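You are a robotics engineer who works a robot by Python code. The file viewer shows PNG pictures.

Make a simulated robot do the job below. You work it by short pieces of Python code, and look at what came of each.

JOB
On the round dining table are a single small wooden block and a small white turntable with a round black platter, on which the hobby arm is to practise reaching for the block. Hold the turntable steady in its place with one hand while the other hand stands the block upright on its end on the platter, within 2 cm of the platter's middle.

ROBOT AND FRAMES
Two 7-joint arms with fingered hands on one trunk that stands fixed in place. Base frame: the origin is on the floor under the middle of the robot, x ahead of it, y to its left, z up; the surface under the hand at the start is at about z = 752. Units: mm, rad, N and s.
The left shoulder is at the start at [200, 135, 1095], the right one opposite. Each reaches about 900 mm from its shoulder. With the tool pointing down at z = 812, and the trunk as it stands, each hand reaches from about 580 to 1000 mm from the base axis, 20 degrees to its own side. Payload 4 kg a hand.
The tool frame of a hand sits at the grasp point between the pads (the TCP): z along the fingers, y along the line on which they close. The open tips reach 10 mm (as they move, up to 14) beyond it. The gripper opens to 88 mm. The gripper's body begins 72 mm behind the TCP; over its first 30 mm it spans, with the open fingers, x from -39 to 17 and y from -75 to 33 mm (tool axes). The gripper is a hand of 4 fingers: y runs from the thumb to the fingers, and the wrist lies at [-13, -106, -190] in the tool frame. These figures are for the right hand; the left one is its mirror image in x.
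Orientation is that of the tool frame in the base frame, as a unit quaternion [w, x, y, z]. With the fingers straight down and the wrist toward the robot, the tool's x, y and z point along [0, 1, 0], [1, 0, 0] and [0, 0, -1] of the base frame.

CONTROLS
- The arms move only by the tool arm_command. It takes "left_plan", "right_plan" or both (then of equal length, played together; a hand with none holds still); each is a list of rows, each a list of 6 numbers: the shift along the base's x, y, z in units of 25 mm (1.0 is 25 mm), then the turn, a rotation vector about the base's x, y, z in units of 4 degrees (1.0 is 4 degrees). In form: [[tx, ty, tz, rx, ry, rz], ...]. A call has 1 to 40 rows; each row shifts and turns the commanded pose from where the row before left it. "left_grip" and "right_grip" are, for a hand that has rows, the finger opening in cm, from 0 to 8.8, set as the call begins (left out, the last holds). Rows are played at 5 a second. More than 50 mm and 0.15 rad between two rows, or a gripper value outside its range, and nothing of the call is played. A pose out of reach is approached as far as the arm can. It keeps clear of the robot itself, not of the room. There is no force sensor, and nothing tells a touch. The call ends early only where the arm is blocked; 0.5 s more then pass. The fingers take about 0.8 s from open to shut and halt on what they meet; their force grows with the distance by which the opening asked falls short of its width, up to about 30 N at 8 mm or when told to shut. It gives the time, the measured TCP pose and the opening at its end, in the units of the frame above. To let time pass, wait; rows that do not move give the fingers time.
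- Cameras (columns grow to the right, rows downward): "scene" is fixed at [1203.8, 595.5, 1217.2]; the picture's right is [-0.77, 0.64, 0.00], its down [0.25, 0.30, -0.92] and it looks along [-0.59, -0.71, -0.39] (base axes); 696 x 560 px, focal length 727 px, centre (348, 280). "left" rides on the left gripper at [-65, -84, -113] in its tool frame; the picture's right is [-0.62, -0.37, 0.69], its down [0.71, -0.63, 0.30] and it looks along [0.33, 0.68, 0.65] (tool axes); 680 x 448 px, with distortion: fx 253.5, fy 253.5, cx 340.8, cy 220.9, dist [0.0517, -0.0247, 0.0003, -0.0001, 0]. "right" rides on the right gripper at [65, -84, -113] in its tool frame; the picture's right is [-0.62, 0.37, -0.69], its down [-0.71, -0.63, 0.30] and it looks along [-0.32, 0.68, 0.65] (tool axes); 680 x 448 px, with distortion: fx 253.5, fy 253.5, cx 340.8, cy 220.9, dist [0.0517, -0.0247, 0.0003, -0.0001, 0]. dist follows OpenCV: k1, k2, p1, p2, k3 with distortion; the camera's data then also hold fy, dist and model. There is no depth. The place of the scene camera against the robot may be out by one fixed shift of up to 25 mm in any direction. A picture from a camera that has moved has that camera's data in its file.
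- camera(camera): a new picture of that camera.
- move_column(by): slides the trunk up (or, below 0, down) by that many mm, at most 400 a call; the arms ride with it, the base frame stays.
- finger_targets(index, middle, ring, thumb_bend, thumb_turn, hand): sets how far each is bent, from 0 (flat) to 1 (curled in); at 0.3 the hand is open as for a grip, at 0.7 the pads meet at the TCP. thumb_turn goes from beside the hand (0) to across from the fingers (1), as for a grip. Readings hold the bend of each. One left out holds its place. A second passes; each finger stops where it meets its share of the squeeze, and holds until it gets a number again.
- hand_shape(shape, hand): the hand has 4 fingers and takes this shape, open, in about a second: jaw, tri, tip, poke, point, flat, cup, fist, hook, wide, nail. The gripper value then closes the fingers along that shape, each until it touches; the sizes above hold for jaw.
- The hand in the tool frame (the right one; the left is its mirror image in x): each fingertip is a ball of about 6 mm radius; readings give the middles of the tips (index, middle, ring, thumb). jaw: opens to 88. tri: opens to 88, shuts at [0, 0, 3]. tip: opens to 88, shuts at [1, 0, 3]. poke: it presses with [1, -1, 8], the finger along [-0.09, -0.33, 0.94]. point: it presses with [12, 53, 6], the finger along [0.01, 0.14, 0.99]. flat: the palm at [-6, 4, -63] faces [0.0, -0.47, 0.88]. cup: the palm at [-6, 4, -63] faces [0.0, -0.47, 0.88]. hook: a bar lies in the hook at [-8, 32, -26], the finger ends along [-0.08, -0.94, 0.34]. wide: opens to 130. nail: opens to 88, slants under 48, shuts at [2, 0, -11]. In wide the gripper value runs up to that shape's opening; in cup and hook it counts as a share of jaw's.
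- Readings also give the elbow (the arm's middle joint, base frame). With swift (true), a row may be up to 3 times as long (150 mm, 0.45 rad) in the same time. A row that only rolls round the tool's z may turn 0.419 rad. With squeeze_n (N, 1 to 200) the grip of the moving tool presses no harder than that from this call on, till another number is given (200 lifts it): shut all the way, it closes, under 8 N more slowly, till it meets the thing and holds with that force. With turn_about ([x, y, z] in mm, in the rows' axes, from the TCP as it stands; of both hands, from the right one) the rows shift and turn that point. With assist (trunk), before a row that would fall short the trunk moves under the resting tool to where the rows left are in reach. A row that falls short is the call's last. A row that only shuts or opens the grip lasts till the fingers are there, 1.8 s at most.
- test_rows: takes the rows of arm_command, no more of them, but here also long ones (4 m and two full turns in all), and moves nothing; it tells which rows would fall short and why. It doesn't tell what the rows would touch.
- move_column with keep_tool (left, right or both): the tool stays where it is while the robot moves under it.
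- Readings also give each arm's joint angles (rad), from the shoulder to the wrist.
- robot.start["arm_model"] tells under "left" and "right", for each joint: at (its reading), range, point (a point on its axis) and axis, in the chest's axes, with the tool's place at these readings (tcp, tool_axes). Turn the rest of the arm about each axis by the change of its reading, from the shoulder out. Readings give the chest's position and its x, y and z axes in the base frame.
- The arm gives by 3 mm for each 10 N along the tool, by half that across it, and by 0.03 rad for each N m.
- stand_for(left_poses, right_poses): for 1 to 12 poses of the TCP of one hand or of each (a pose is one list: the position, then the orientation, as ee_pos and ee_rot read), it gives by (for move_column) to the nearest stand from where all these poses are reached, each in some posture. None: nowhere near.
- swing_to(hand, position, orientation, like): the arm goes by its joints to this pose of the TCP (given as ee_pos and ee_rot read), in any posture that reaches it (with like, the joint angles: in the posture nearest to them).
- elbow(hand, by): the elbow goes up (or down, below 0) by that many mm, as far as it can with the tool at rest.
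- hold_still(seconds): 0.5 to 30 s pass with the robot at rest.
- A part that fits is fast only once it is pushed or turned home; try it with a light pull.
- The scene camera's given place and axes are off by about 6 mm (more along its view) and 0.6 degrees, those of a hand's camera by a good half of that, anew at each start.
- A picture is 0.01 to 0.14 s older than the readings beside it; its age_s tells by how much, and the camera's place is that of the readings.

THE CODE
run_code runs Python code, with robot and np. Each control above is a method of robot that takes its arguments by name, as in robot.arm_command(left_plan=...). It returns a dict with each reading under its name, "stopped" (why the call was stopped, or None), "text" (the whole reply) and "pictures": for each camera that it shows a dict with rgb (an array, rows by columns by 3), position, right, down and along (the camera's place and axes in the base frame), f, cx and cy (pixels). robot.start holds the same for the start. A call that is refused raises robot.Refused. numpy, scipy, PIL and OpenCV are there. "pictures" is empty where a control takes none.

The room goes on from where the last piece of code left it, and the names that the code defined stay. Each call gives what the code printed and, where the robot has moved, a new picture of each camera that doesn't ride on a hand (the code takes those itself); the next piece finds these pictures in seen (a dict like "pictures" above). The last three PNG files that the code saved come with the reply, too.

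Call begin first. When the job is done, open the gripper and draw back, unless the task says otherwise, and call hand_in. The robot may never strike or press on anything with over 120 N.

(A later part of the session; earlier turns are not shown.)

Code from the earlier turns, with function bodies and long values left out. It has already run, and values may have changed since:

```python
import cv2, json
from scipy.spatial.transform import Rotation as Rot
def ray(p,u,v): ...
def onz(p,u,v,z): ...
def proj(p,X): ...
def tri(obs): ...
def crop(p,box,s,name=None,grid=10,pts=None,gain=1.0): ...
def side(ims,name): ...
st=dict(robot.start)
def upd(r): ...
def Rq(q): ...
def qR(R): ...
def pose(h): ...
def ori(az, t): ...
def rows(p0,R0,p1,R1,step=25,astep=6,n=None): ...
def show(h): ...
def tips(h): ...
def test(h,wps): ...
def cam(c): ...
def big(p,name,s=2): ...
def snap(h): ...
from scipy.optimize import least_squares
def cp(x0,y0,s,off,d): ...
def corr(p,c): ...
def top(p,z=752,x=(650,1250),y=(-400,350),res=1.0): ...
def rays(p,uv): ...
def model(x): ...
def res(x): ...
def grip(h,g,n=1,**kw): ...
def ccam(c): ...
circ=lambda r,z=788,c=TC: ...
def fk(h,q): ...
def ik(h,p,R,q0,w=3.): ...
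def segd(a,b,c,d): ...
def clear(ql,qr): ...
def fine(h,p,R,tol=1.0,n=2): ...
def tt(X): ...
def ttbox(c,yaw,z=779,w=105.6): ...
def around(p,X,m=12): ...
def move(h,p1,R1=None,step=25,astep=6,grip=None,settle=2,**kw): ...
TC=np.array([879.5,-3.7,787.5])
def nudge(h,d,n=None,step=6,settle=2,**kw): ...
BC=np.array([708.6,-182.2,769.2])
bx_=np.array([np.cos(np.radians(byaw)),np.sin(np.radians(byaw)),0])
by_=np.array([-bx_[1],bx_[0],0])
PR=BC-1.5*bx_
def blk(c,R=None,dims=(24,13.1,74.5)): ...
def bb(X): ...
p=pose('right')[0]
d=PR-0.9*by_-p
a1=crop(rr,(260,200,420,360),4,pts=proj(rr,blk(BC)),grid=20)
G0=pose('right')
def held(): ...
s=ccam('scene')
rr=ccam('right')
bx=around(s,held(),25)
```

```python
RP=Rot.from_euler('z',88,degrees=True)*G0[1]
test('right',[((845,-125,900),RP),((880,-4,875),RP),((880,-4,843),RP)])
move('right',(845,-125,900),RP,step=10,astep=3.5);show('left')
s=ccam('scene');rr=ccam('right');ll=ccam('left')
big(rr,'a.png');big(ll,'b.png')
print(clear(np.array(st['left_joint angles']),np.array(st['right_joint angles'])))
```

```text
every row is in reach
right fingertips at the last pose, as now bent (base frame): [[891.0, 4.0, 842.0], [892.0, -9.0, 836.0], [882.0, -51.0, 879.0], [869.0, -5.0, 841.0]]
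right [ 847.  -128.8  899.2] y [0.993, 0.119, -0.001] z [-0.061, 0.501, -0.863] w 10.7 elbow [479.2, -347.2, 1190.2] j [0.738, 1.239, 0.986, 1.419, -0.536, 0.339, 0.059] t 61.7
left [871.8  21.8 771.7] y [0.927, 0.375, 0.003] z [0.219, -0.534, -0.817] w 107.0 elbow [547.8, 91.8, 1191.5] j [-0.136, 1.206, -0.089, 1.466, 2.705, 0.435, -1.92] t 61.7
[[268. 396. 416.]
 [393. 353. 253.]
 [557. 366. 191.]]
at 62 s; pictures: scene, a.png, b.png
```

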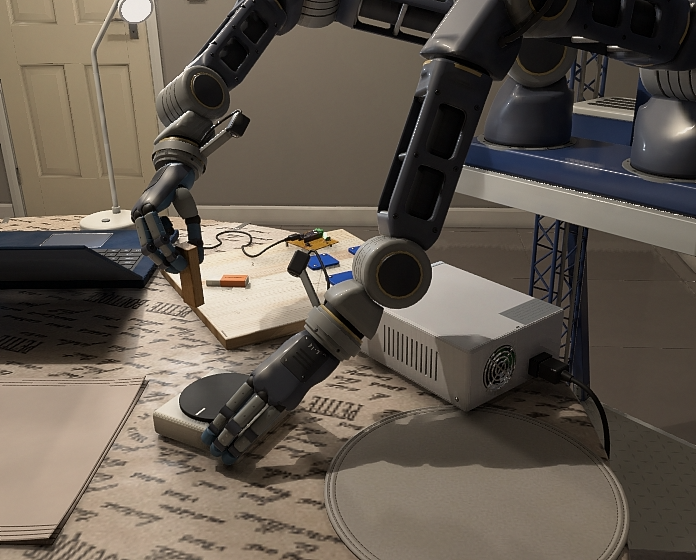

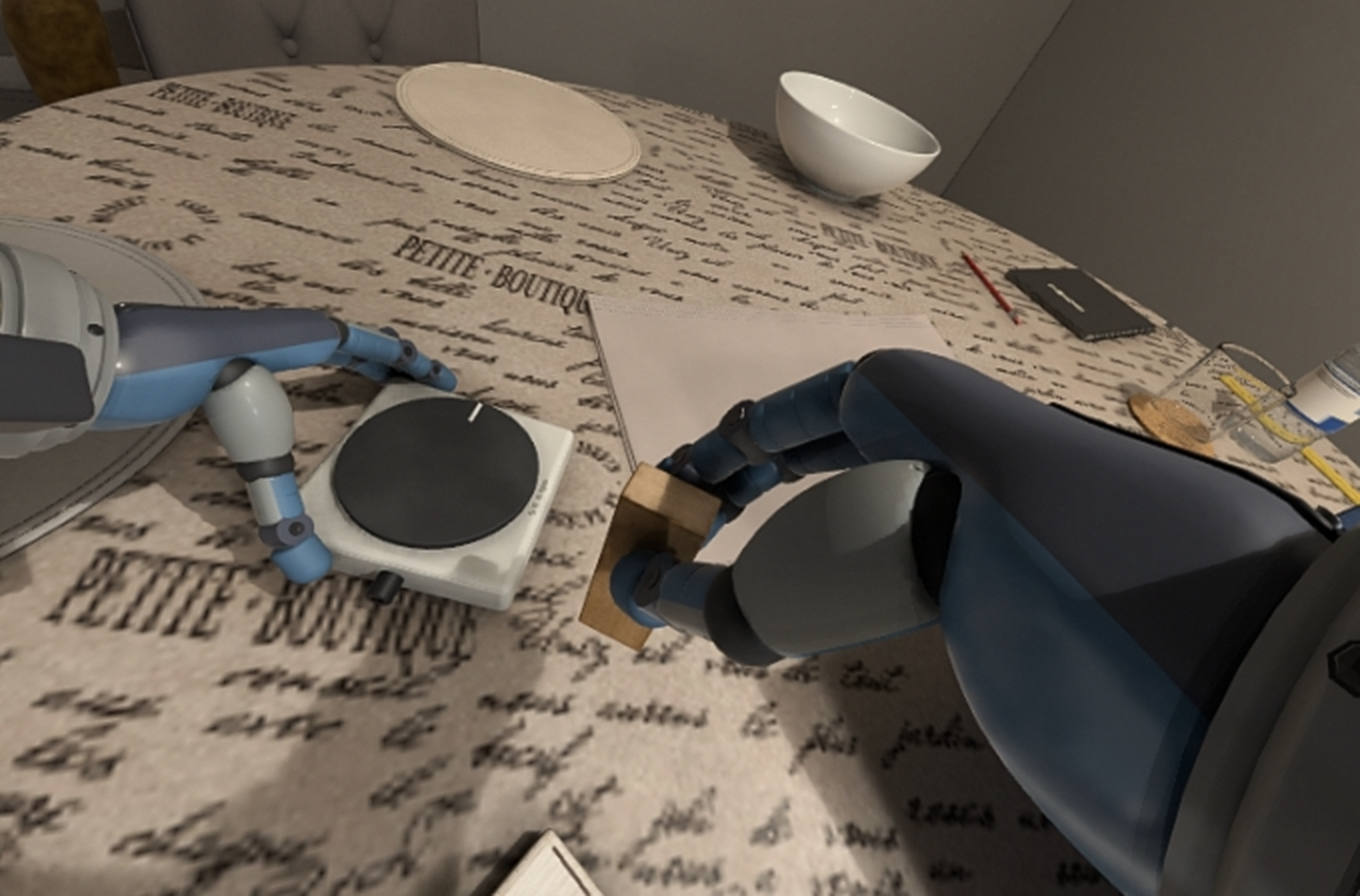

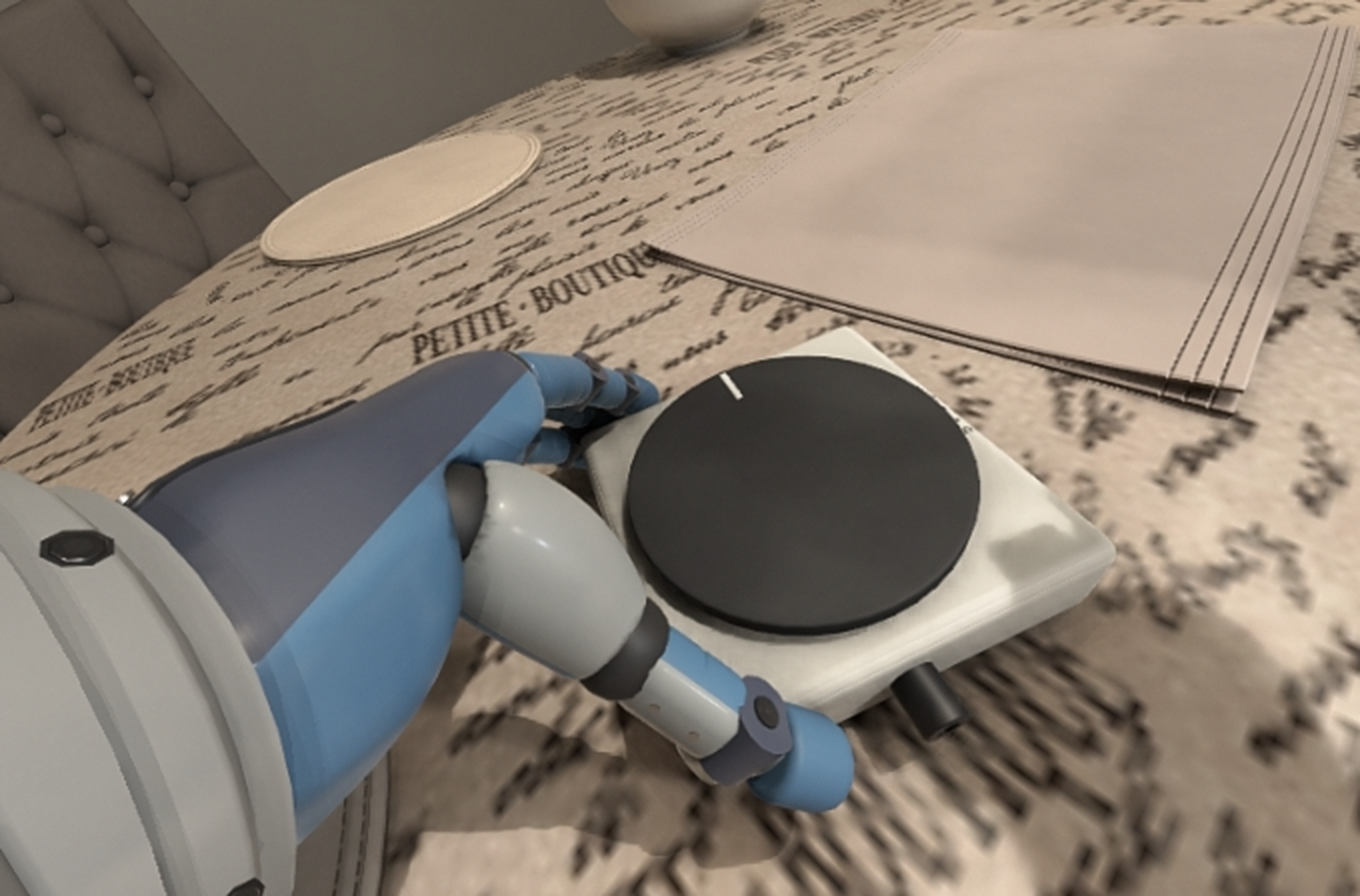

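```python
RP=Rot.from_euler('z',100,degrees=True)*G0[1]
off=(RP*G0[1].inv()).apply(BC-G0[0]);print(off)
PP=TC-off;print(PP)
test('right',[(PP+[0,0,28],RP),(PP,RP)])
move('right',PP+[0,0,28],RP,step=10,astep=3);show('left')
s=ccam('scene');rr=ccam('right');ll=ccam('left')
H=held();print(H[:4].mean(0))
crop(ll,(290,100,560,340),5,'a.png',pts=proj(ll,np.r_[H,[TC],circ(47,787.5,TC)]),grid=20)
bx=around(s,H,22);print(bx);b1=crop(s,bx,7,pts=proj(s,np.r_[H,[TC]]))
side([b1,crop(rr,(250,210,390,380),5,pts=proj(rr,np.r_[H,[TC]]),grid=20)],'b.png')
```

```text
[ -1.1   0.7 -56.6]
[880.6  -4.4 844.1]
every row is in reach
right fingertips at the last pose, as now bent (base frame): [[887.0, 9.0, 845.0], [891.0, -3.0, 839.0], [892.0, -47.0, 882.0], [868.0, -5.0, 843.0]]
right [880.9  -3.2 872. ] y [0.944, 0.331, 0.006] z [-0.162, 0.476, -0.864] w 10.4 elbow [535.6, -263.7, 1137.4] j [0.456, 1.4, 1.038, 1.122, -0.538, 0.485, -0.073] t 65.0
left [871.7  22.  771.5] y [0.926, 0.377, 0.002] z [0.22, -0.536, -0.815] w 107.5 elbow [547.8, 91.8, 1191.5] j [-0.134, 1.206, -0.087, 1.466, 2.704, 0.433, -1.918] t 65.0
[879.7  -2.5 815.4]
(179, 282, 256, 400)
at 65 s; pictures: scene, a.png, b.png
```

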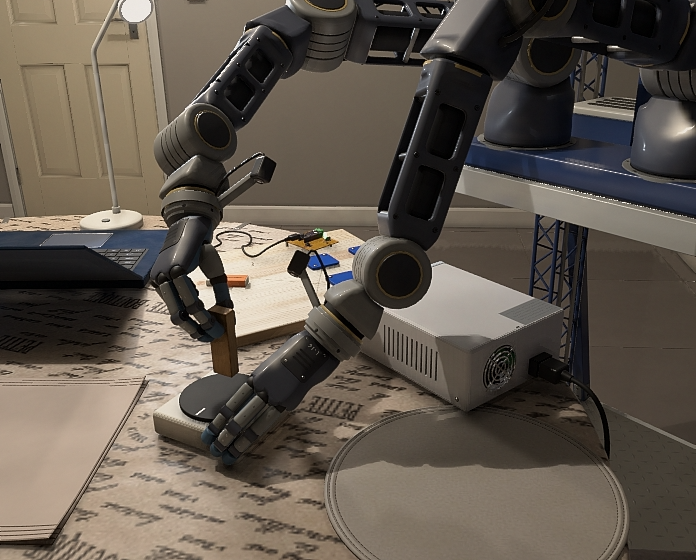

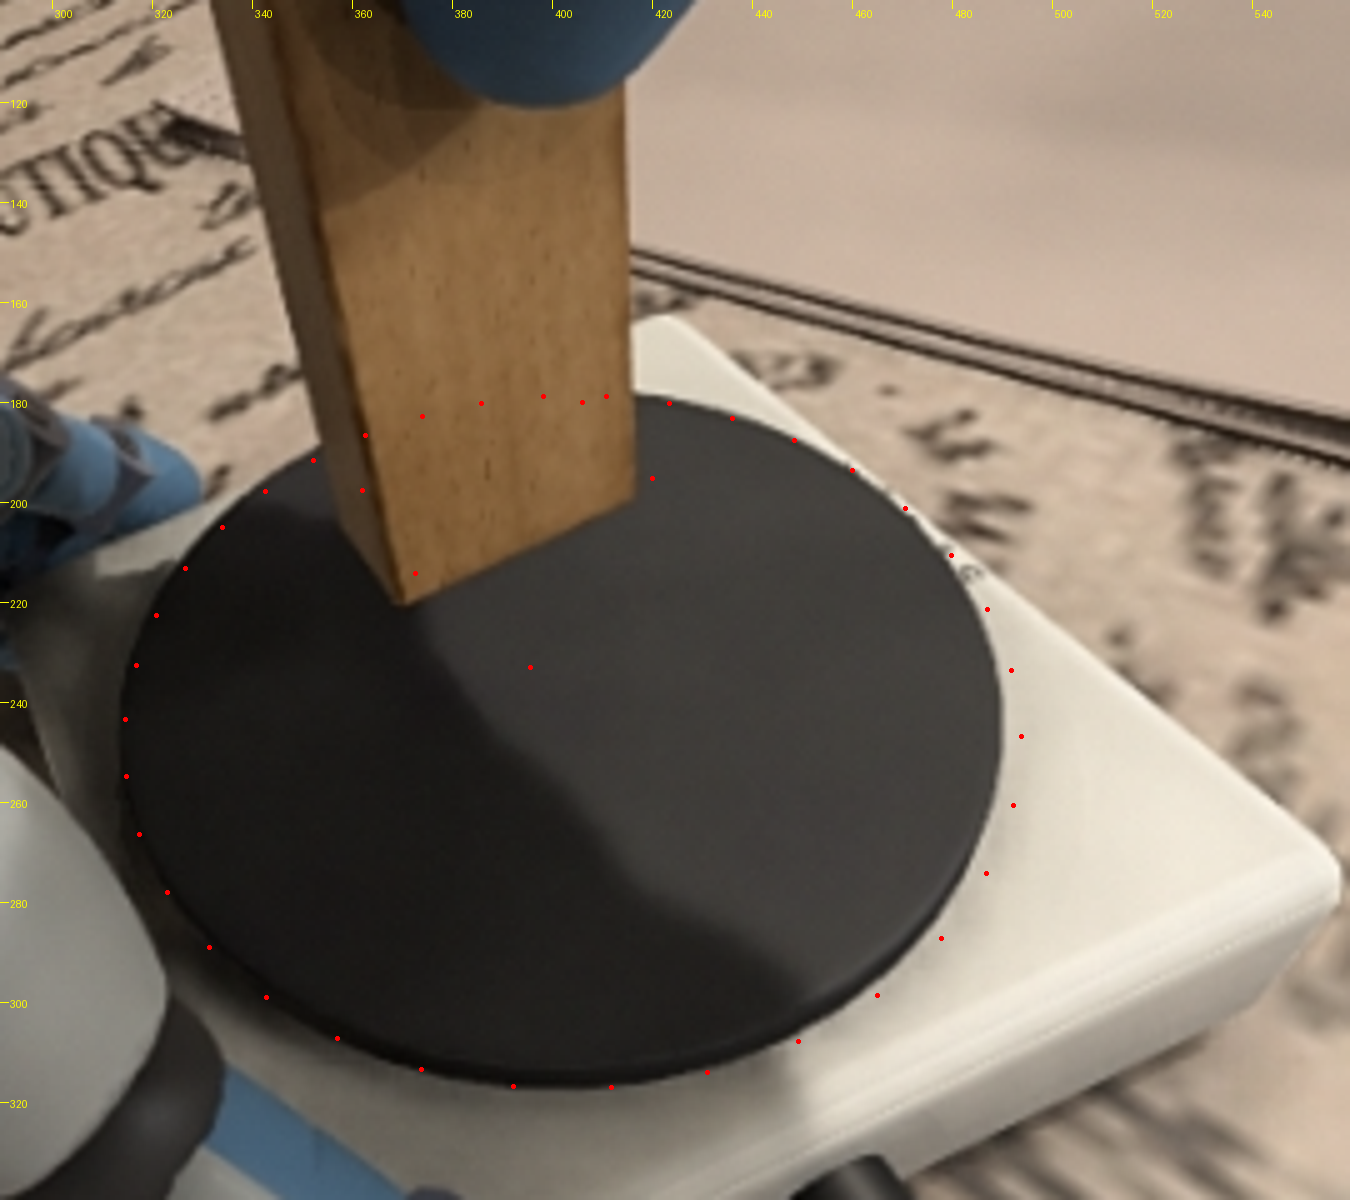

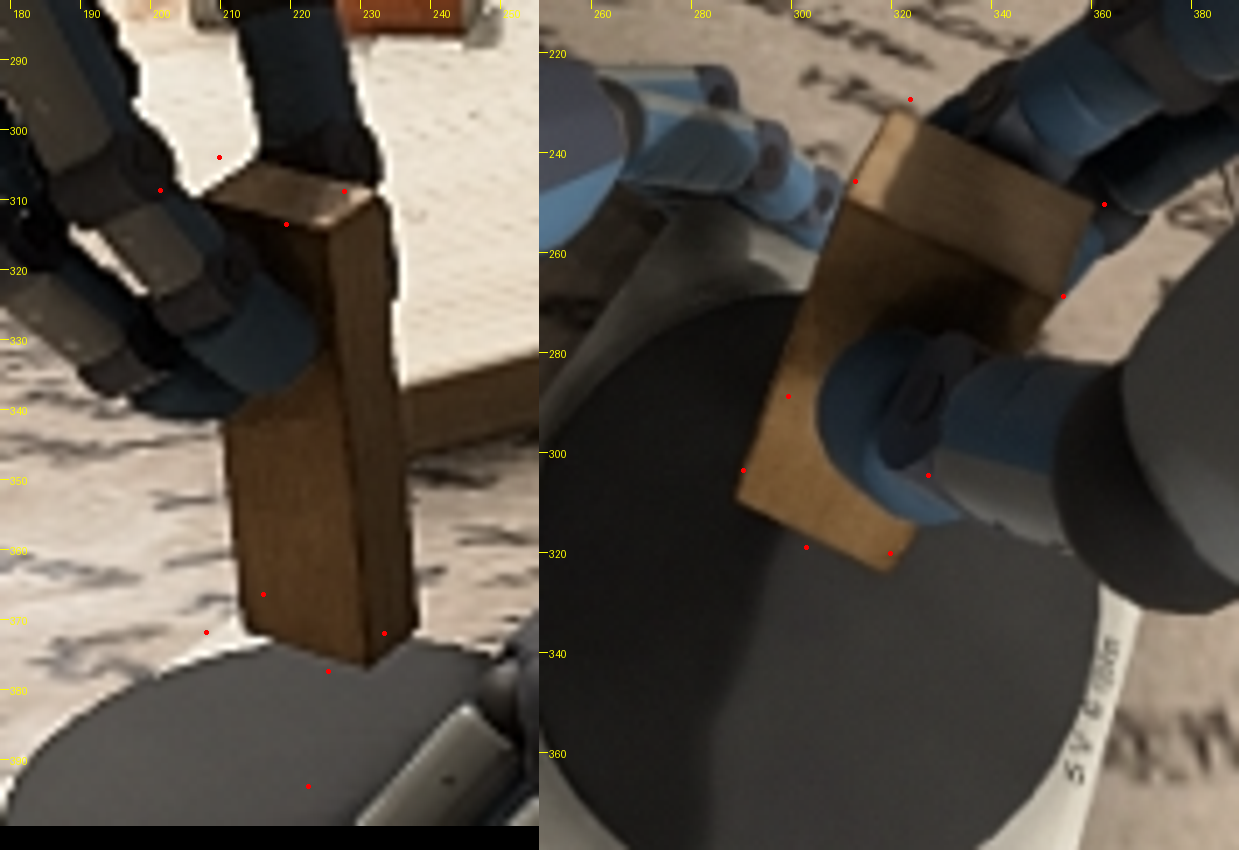

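```python
names=['b1','b2','b3','b4','t1','t2','t3','t4']
def fitblk(obs,c0,yaw0):
    def f(x):
        B=blk(x[:3],Rot.from_rotvec(np.radians([x[3],x[4],0]))*Rot.from_euler('z',x[5],degrees=True));o=[]
        for i,(p,d) in enumerate(obs):
            Q=B[[names.index(n) for n in d]]+x[6+3*i:9+3*i]
            o+=list(((proj(p,Q)-np.array(list(d.values())))/.6).ravel())
        return np.r_[o,x[6:]/1.5]
    so=least_squares(f,np.r_[c0,0,0,yaw0,np.zeros(3*len(obs))],loss='soft_l1');print('bottom',so.x[:3],'tilt',so.x[3:5],'yaw',so.x[5],'offs',so.x[6:],'res',np.abs(so.fun).max());return so.x
obs=[(s,cp(179,282,7,0,dict(b1=(368,666),b4=(243,632),b2=(419,628),t1=(328,231),t4=(203,199),t2=(385,196),t3=(262,160)))),
 (ll,cp(290,100,5,0,dict(b2=(403,606),b3=(635,497),b1=(340,525)))),
 (rr,cp(250,210,5,539,dict(t1=(893,106),t2=(848,197),t3=(1055,302),t4=(1099,206),b2=(735,497),b3=(890,575))))]
xb=fitblk(obs,H[:4].mean(0),109)
big(ll,'a.png')
```

```text
bottom [875.9  -1.4 815.5] tilt [-1.4  0.7] yaw 111.75904791132896 offs [-1.5  0.5 -1.   0.4  1.   0.1  0.7 -3.1  0.8] res 2.059417178364724
at 65 s; pictures: a.png
```

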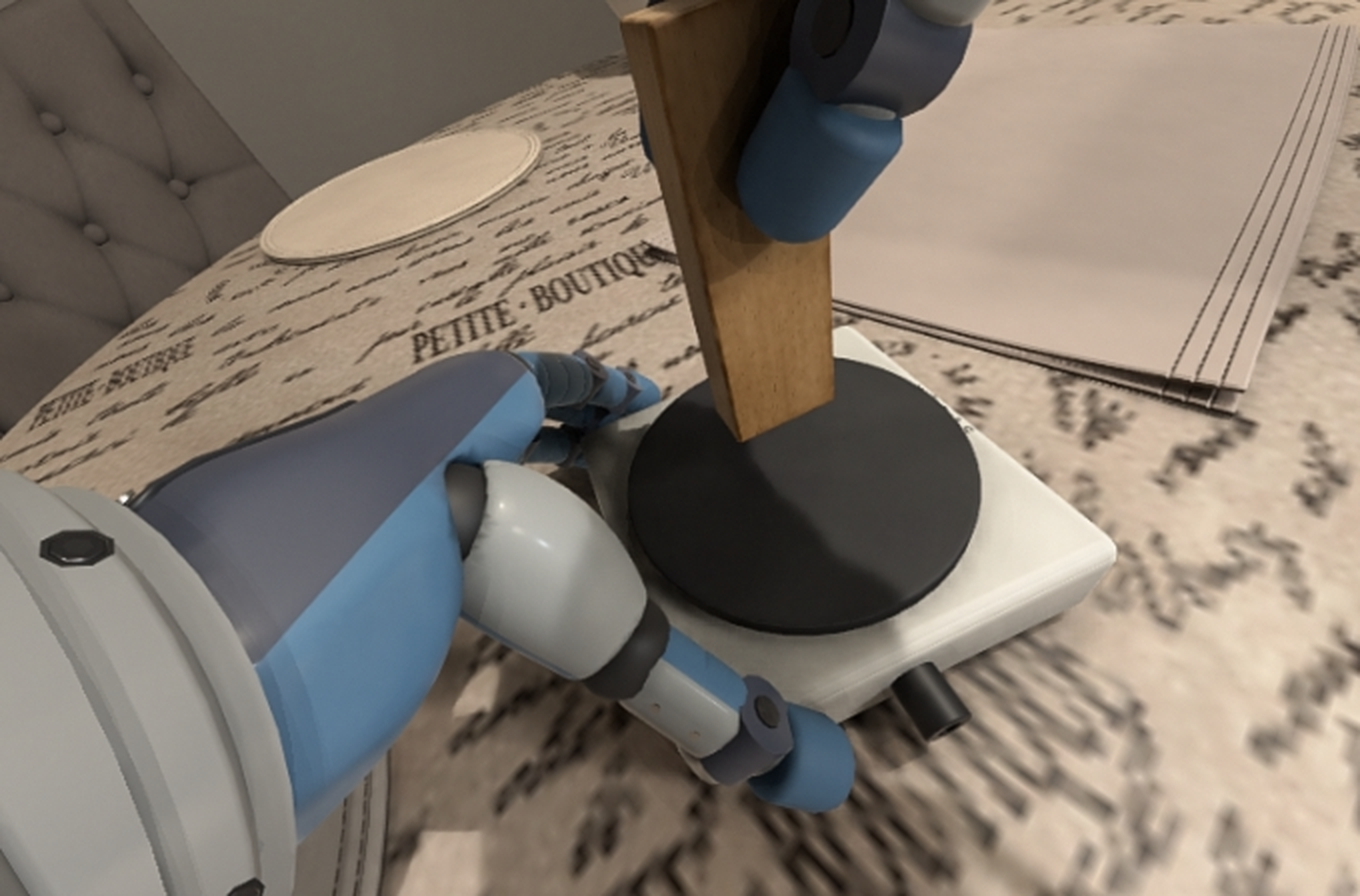

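```python
n=5
r=upd(robot.arm_command(right_plan=[[2.9/25/n,-3.3/25/n,-21.5/25/n,1.4/4/n,-0.7/4/n,0]]*n+[[0]*6]*2));show('right');show('left')
s=ccam('scene');rr=ccam('right');ll=ccam('left')
Hn=blk(np.r_[TC[:2],794],Rot.from_euler('z',111.7,degrees=True))
crop(ll,(300,30,500,330),4,'a.png',pts=proj(ll,np.r_[Hn,[TC]]),grid=20)
bx=around(s,Hn,22);print(bx);b1=crop(s,bx,7,pts=proj(s,np.r_[Hn,[TC]]))
side([b1,crop(rr,(250,210,390,380),5,pts=proj(rr,np.r_[Hn,[TC]]),grid=20)],'b.png')
```

```text
right [883.   -5.3 850.9] y [0.943, 0.332, 0.031] z [-0.146, 0.496, -0.856] w 10.0 elbow [537.7, -269.9, 1116.3] j [0.463, 1.459, 1.059, 1.096, -0.538, 0.468, -0.126] t 66.5
left [871.7  22.  771.5] y [0.926, 0.377, 0.002] z [0.22, -0.536, -0.815] w 107.5 elbow [547.8, 91.8, 1191.5] j [-0.134, 1.206, -0.087, 1.466, 2.704, 0.433, -1.918] t 66.5
(180, 300, 257, 417)
at 67 s; pictures: scene, a.png, b.png
```

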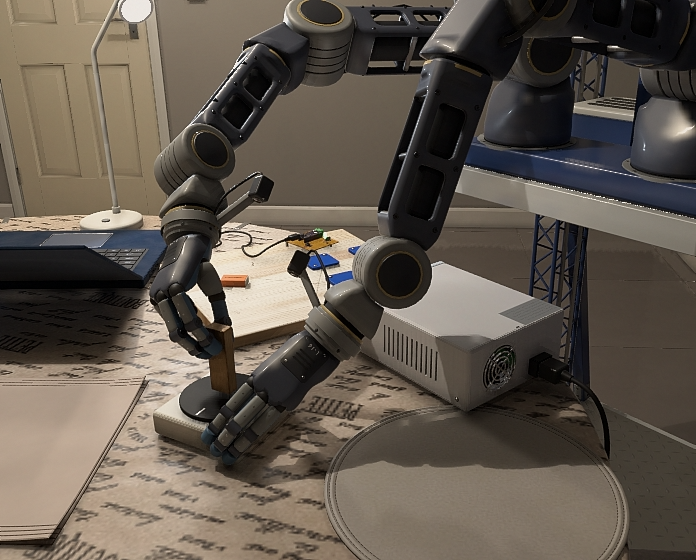

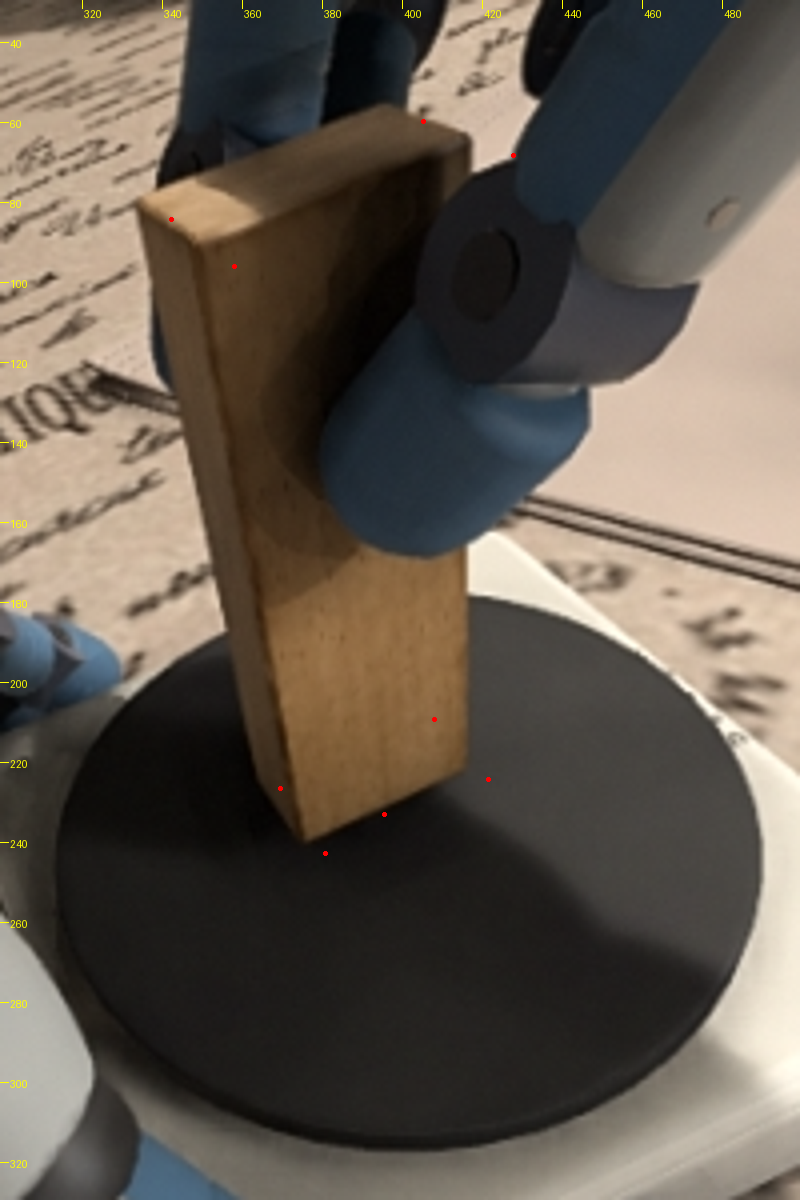

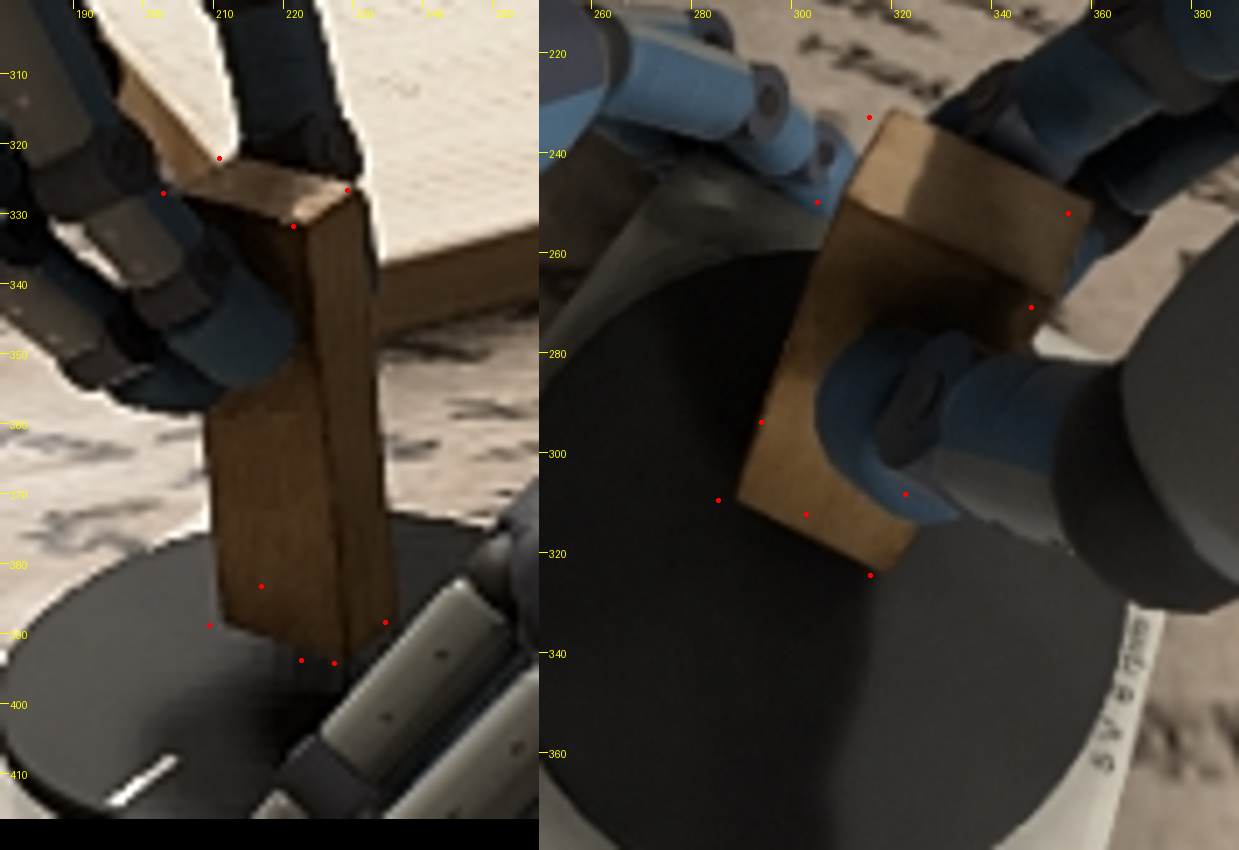

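```python
def track(a,b,box,m=14):
    x0,y0,x1,y1=box;k=4
    A=cv2.resize(a['rgb'][y0:y1,x0:x1],None,fx=k,fy=k,interpolation=cv2.INTER_CUBIC);B=cv2.resize(b['rgb'][y0-m:y1+m,x0-m:x1+m],None,fx=k,fy=k,interpolation=cv2.INTER_CUBIC)
    r=cv2.matchTemplate(B,A,cv2.TM_CCOEFF_NORMED);_,v,_,l=cv2.minMaxLoc(r);return (l[0]/k-m,l[1]/k-m,round(v,2))
l0,r0,s0=ll,rr,s;ims=[crop(ll,(350,200,430,265),4,grid=20)]
print('px per mm',proj(ll,Hn[1]-[0,0,1])-proj(ll,Hn[1]))
for d in ([0.3,-1,-3],[0,0,-2],[0,0,-1.5]):
    nudge('right',d,settle=2);ll=ccam('left');rr=ccam('right');s=ccam('scene')
    print('  foot',track(l0,ll,(362,215,420,245)),'in hand',track(r0,rr,(285,296,325,328)),'scene',track(s0,s,(212,322,236,345),8))
    ims.append(crop(ll,(350,200,430,265),4,grid=20))
side(ims,'a.png');crop(s,(170,300,280,430),7,'b.png')
```

```text
px per mm [[0.2 1.2]]
right [883.3  -8.1 848.5] y [0.943, 0.331, 0.028] z [-0.149, 0.495, -0.856] w 10.0 elbow [536.4, -269.0, 1108.6] j [0.471, 1.489, 1.094, 1.086, -0.606, 0.48, -0.099] t 67.2
  foot (3.5, 2.75, 0.99) in hand (-0.5, 0.0, 0.99) scene (-0.75, 2.0, 0.96)
right [882.3  -6.3 847.5] y [0.943, 0.332, 0.031] z [-0.146, 0.496, -0.856] w 10.0 elbow [537.1, -269.8, 1107.3] j [0.469, 1.492, 1.093, 1.086, -0.606, 0.476, -0.101] t 68.0
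  foot (3.75, 5.5, 0.98) in hand (-0.5, -0.25, 0.98) scene (-0.5, 4.0, 0.92)
right [884.2  -6.8 846.4] y [0.943, 0.332, 0.031] z [-0.146, 0.496, -0.856] w 10.0 elbow [537.6, -269.9, 1108.2] j [0.469, 1.496, 1.094, 1.08, -0.606, 0.48, -0.105] t 68.8
  foot (4.5, 6.0, 0.97) in hand (-0.5, -0.25, 0.98) scene (-1.0, 5.0, 0.9)
at 69 s; pictures: scene, a.png, b.png
```

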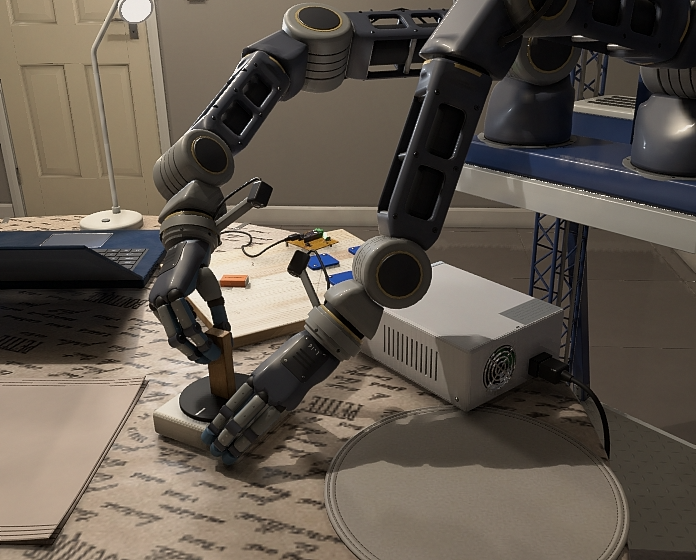

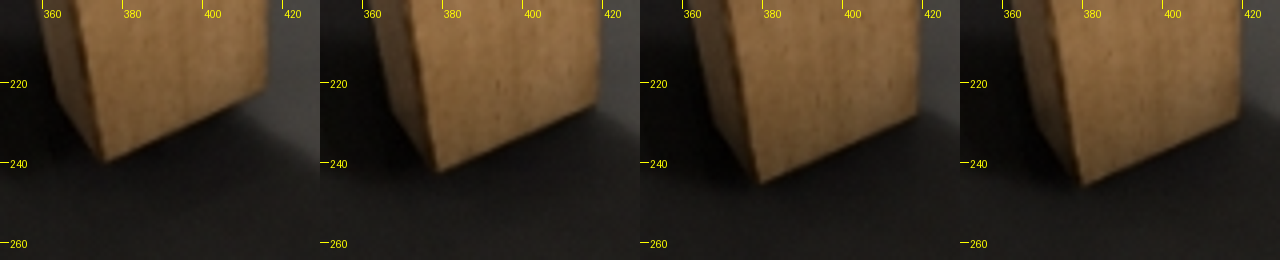

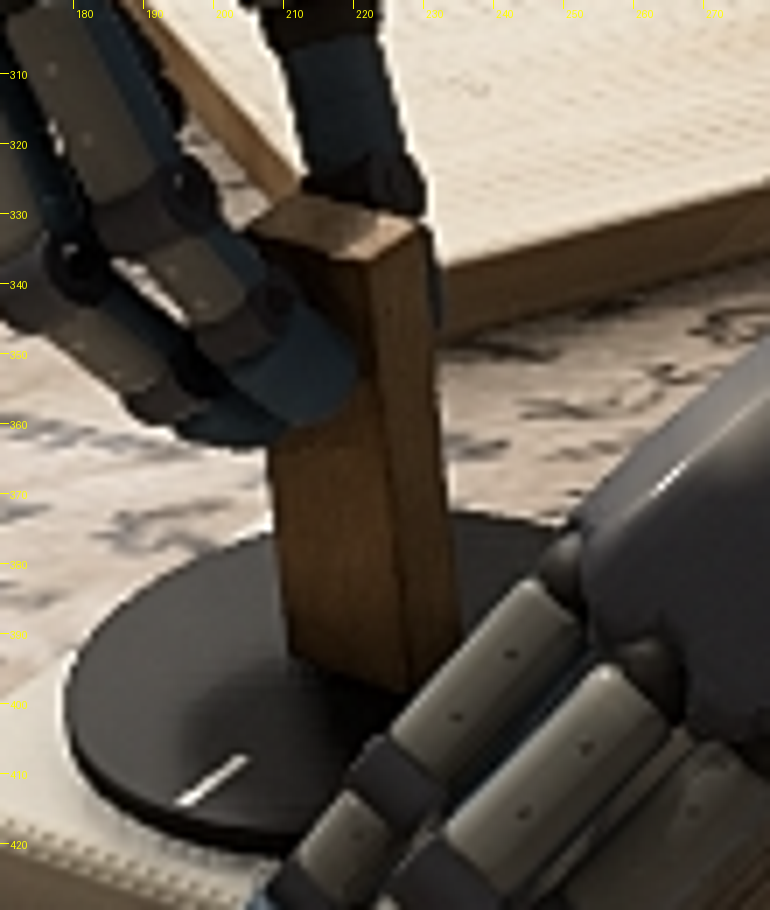

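```python
ims=[]
for d in ([0,0,-1.2],[0,0,-1.2]):
    nudge('right',d,settle=2);ll=ccam('left');rr=ccam('right');s=ccam('scene')
    print('  foot',track(l0,ll,(362,215,420,245)),'in hand',track(r0,rr,(285,296,325,328)),'scene',track(s0,s,(212,322,236,345),8),'mark',track(l0,ll,(440,280,500,320)))
    ims.append(crop(ll,(350,200,430,265),7,grid=20,gain=1.8))
side(ims,'a.png');crop(s,(170,300,280,430),7,'b.png',gain=1.5)
```

```text
right [883.6  -6.7 846.7] y [0.943, 0.331, 0.028] z [-0.149, 0.495, -0.856] w 9.5 elbow [532.6, -268.5, 1110.4] j [0.471, 1.496, 1.094, 1.082, -0.606, 0.478, -0.105] t 69.5
  foot (4.25, 7.0, 0.97) in hand (-0.25, -0.25, 0.98) scene (-0.75, 5.5, 0.89) mark (5.25, -5.25, 0.97)
right [883.5  -6.8 846.3] y [0.944, 0.328, 0.028] z [-0.146, 0.495, -0.857] w 9.5 elbow [536.2, -267.4, 1108.5] j [0.471, 1.497, 1.094, 1.082, -0.606, 0.476, -0.106] t 70.2
  foot (4.25, 7.0, 0.96) in hand (-0.25, -0.75, 0.98) scene (-0.75, 5.25, 0.89) mark (5.25, -5.25, 0.97)
at 70 s; pictures: scene, a.png, b.png
```

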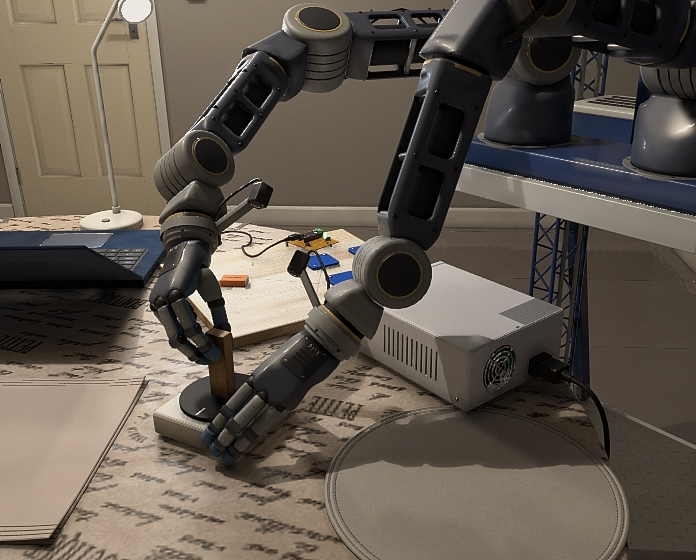

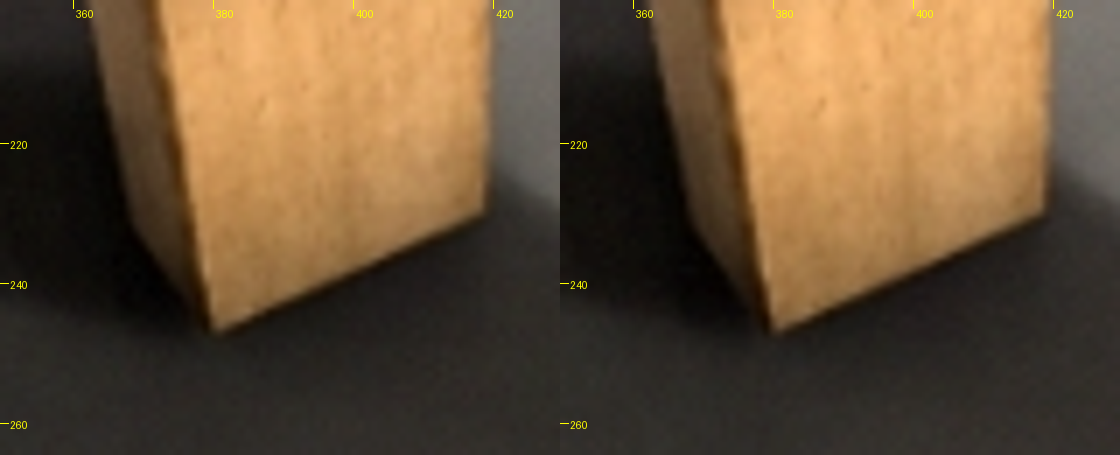

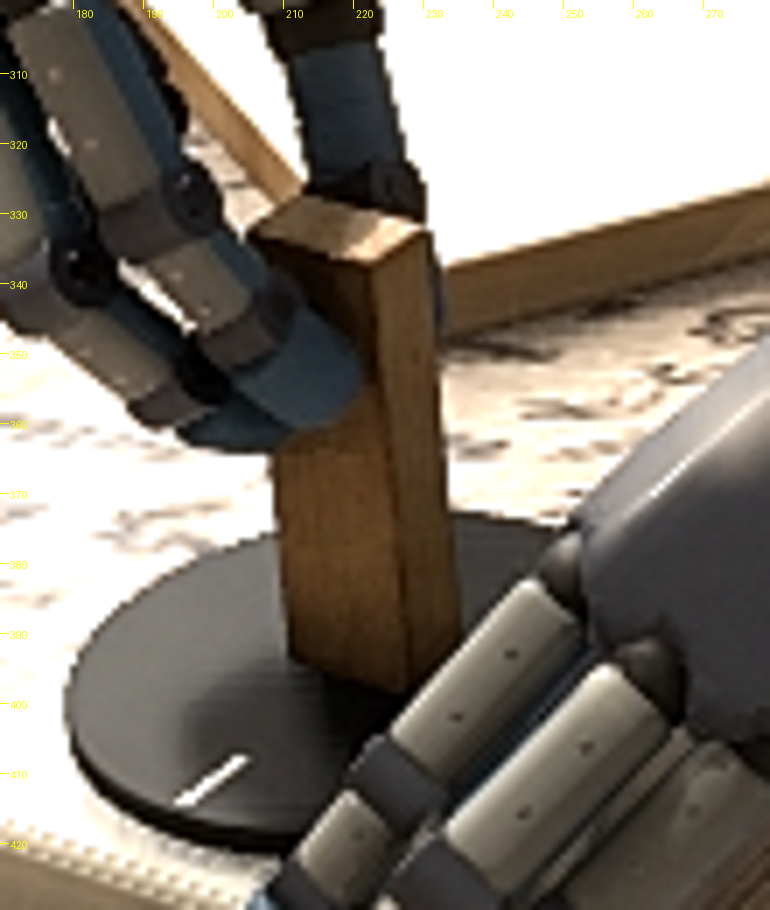

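```python
l1=ll
for g in (1.7,2.6,5.0):
    grip('right',g,3);ll=ccam('left')
    print('  foot',track(l1,ll,(366,222,424,250)),'top',track(l1,ll,(335,80,375,115)))
s=ccam('scene');rr=ccam('right');show('right');show('left')
crop(ll,(280,20,540,340),4,'a.png',grid=20);side([crop(s,(170,300,280,430),6),crop(rr,(250,200,400,380),4,grid=20)],'b.png')
```

```text
right w 16.5 [0.62, 0.63, 0.96, 0.63, 1.0] [[6.8, 14.8, 3.8], [-7.0, 13.8, 3.3], [-21.4, -5.9, -47.6], [-0.1, -14.7, 3.0]] None
  foot (0.0, 0.0, 1.0) top (-2.75, 0.75, 0.89)
right w 23.8 [0.58, 0.58, 0.95, 0.6, 1.0] [[7.4, 18.6, 4.4], [-7.2, 19.2, 3.2], [-20.7, -5.7, -47.0], [0.3, -18.7, 3.7]] None
  foot (0.0, 0.0, 1.0) top (-5.25, 1.0, 0.8)
right w 48.2 [0.48, 0.47, 0.95, 0.48, 1.0] [[7.2, 30.1, 3.7], [-7.1, 30.9, 2.2], [-20.7, -5.7, -47.0], [-1.3, -31.4, 3.3]] None
  foot (-0.25, 0.25, 1.0) top (-13.5, -1.75, 0.66)
right [883.9  -7.5 843.6] y [0.943, 0.331, 0.027] z [-0.148, 0.493, -0.857] w 48.2 elbow [536.2, -267.4, 1108.5] j [0.471, 1.497, 1.093, 1.082, -0.606, 0.476, -0.106] t 74.0
left [871.7  21.7 771.6] y [0.926, 0.376, 0.001] z [0.219, -0.536, -0.816] w 107.5 elbow [547.4, 91.8, 1189.9] j [-0.136, 1.213, -0.089, 1.461, 2.705, 0.436, -1.92] t 74.0
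at 74 s; pictures: scene, a.png, b.png
```

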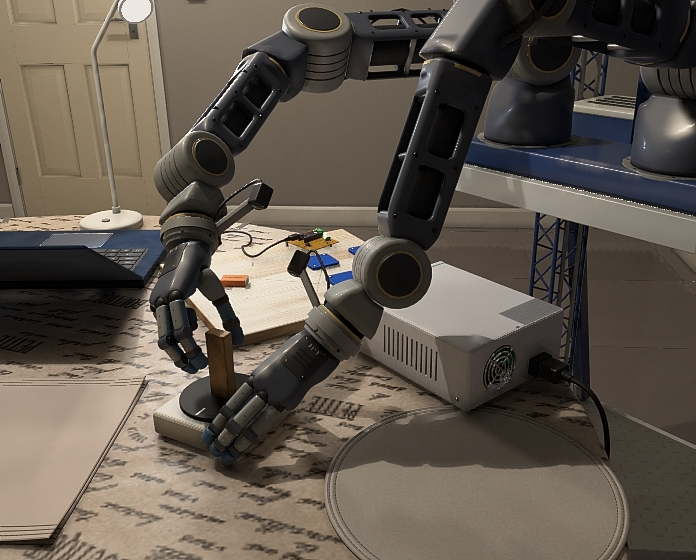

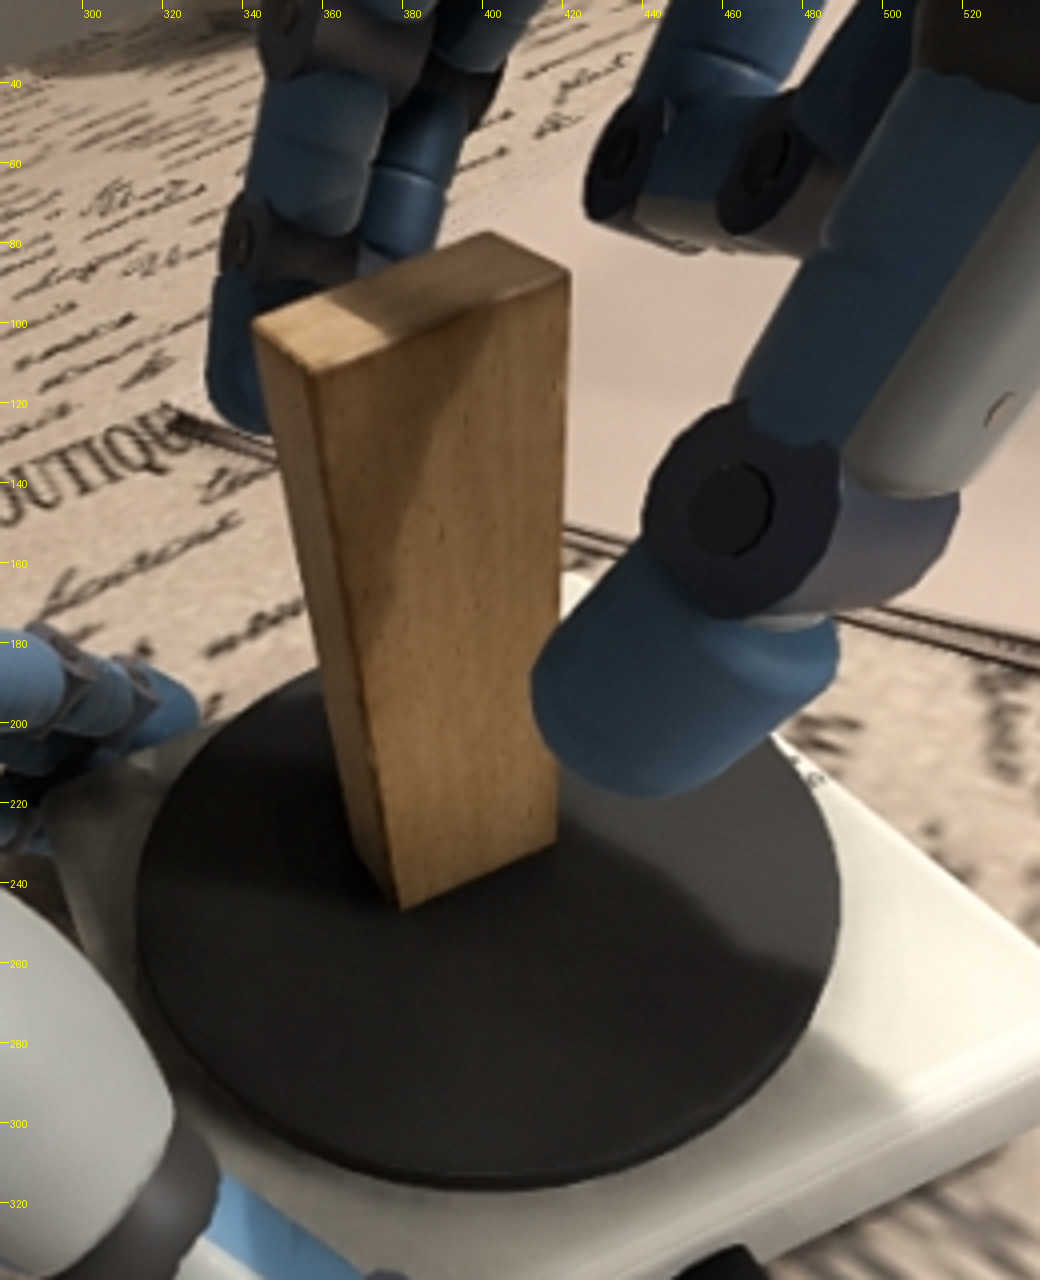

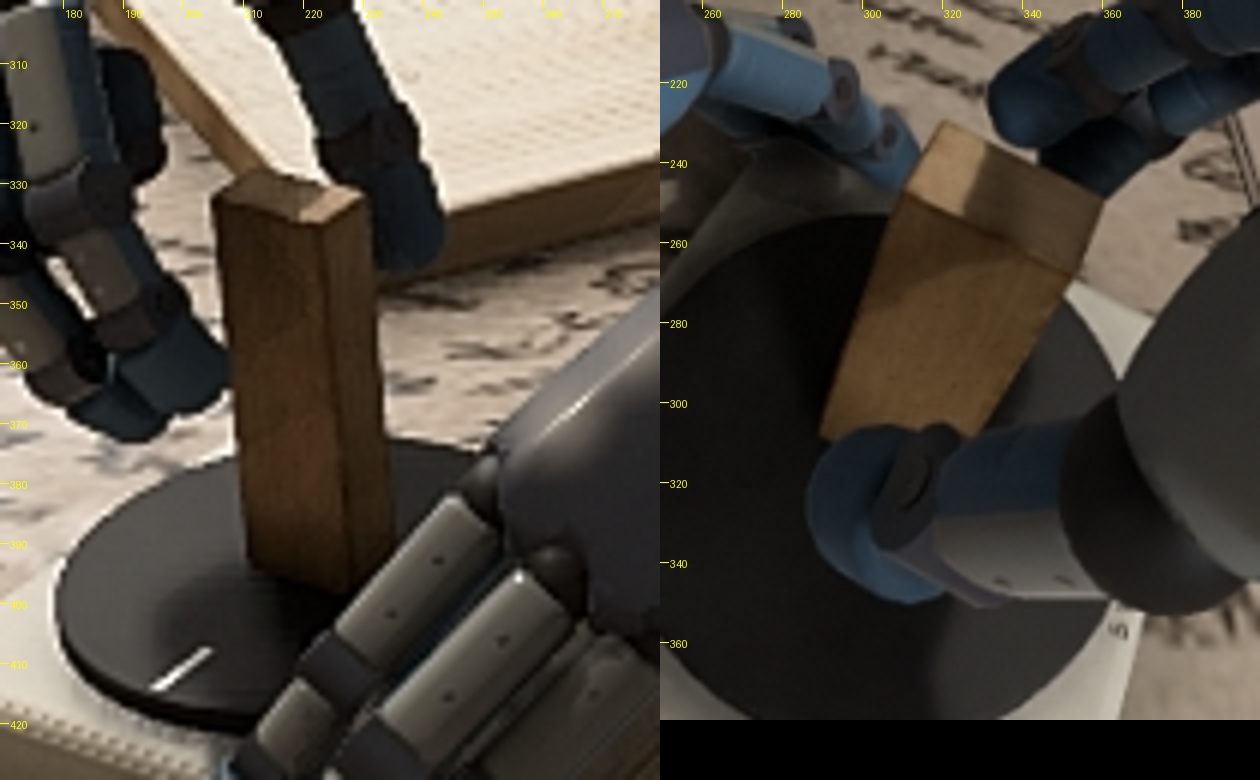

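```python
zt=pose('right')[1].apply([0,0,1])
nudge('right',-zt*45,step=6,settle=0)
nudge('right',-zt*40,step=12,settle=0)
move('right',(800,-170,970),ori(0,20),step=18,astep=4)
upd(robot.hold_still(seconds=2))
s=ccam('scene');ll=ccam('left');rr=ccam('right');show('left')
print('foot',track(l1,ll,(366,222,424,250)))
crop(ll,(280,20,570,400),3,'a.png',grid=20);big(rr,'b.png')
```

```text
right [889.3 -28.7 881.5] y [0.943, 0.331, 0.028] z [-0.149, 0.498, -0.854] w 48.2 elbow [533.6, -280.2, 1125.1] j [0.503, 1.447, 1.121, 1.07, -0.578, 0.55, -0.119] t 75.9
right [896.8 -48.9 916. ] y [0.943, 0.332, 0.03] z [-0.146, 0.493, -0.858] w 48.2 elbow [527.4, -284.4, 1142.1] j [0.518, 1.407, 1.147, 1.021, -0.55, 0.635, -0.14] t 77.3
right [ 799.2 -167.7  969.8] y [1.0, 0.0, 0.0] z [0.0, 0.348, -0.938] w 48.2 elbow [425.6, -318.8, 1312.8] j [0.773, 0.862, 0.826, 1.696, -0.532, 0.216, 0.271] t 79.8
left [871.6  21.7 771.6] y [0.927, 0.374, -0.001] z [0.215, -0.536, -0.816] w 107.5 elbow [547.4, 91.8, 1189.9] j [-0.134, 1.213, -0.087, 1.461, 2.704, 0.433, -1.918] t 81.8
foot (0.25, -0.75, 0.88)
at 82 s; pictures: scene, a.png, b.png
```

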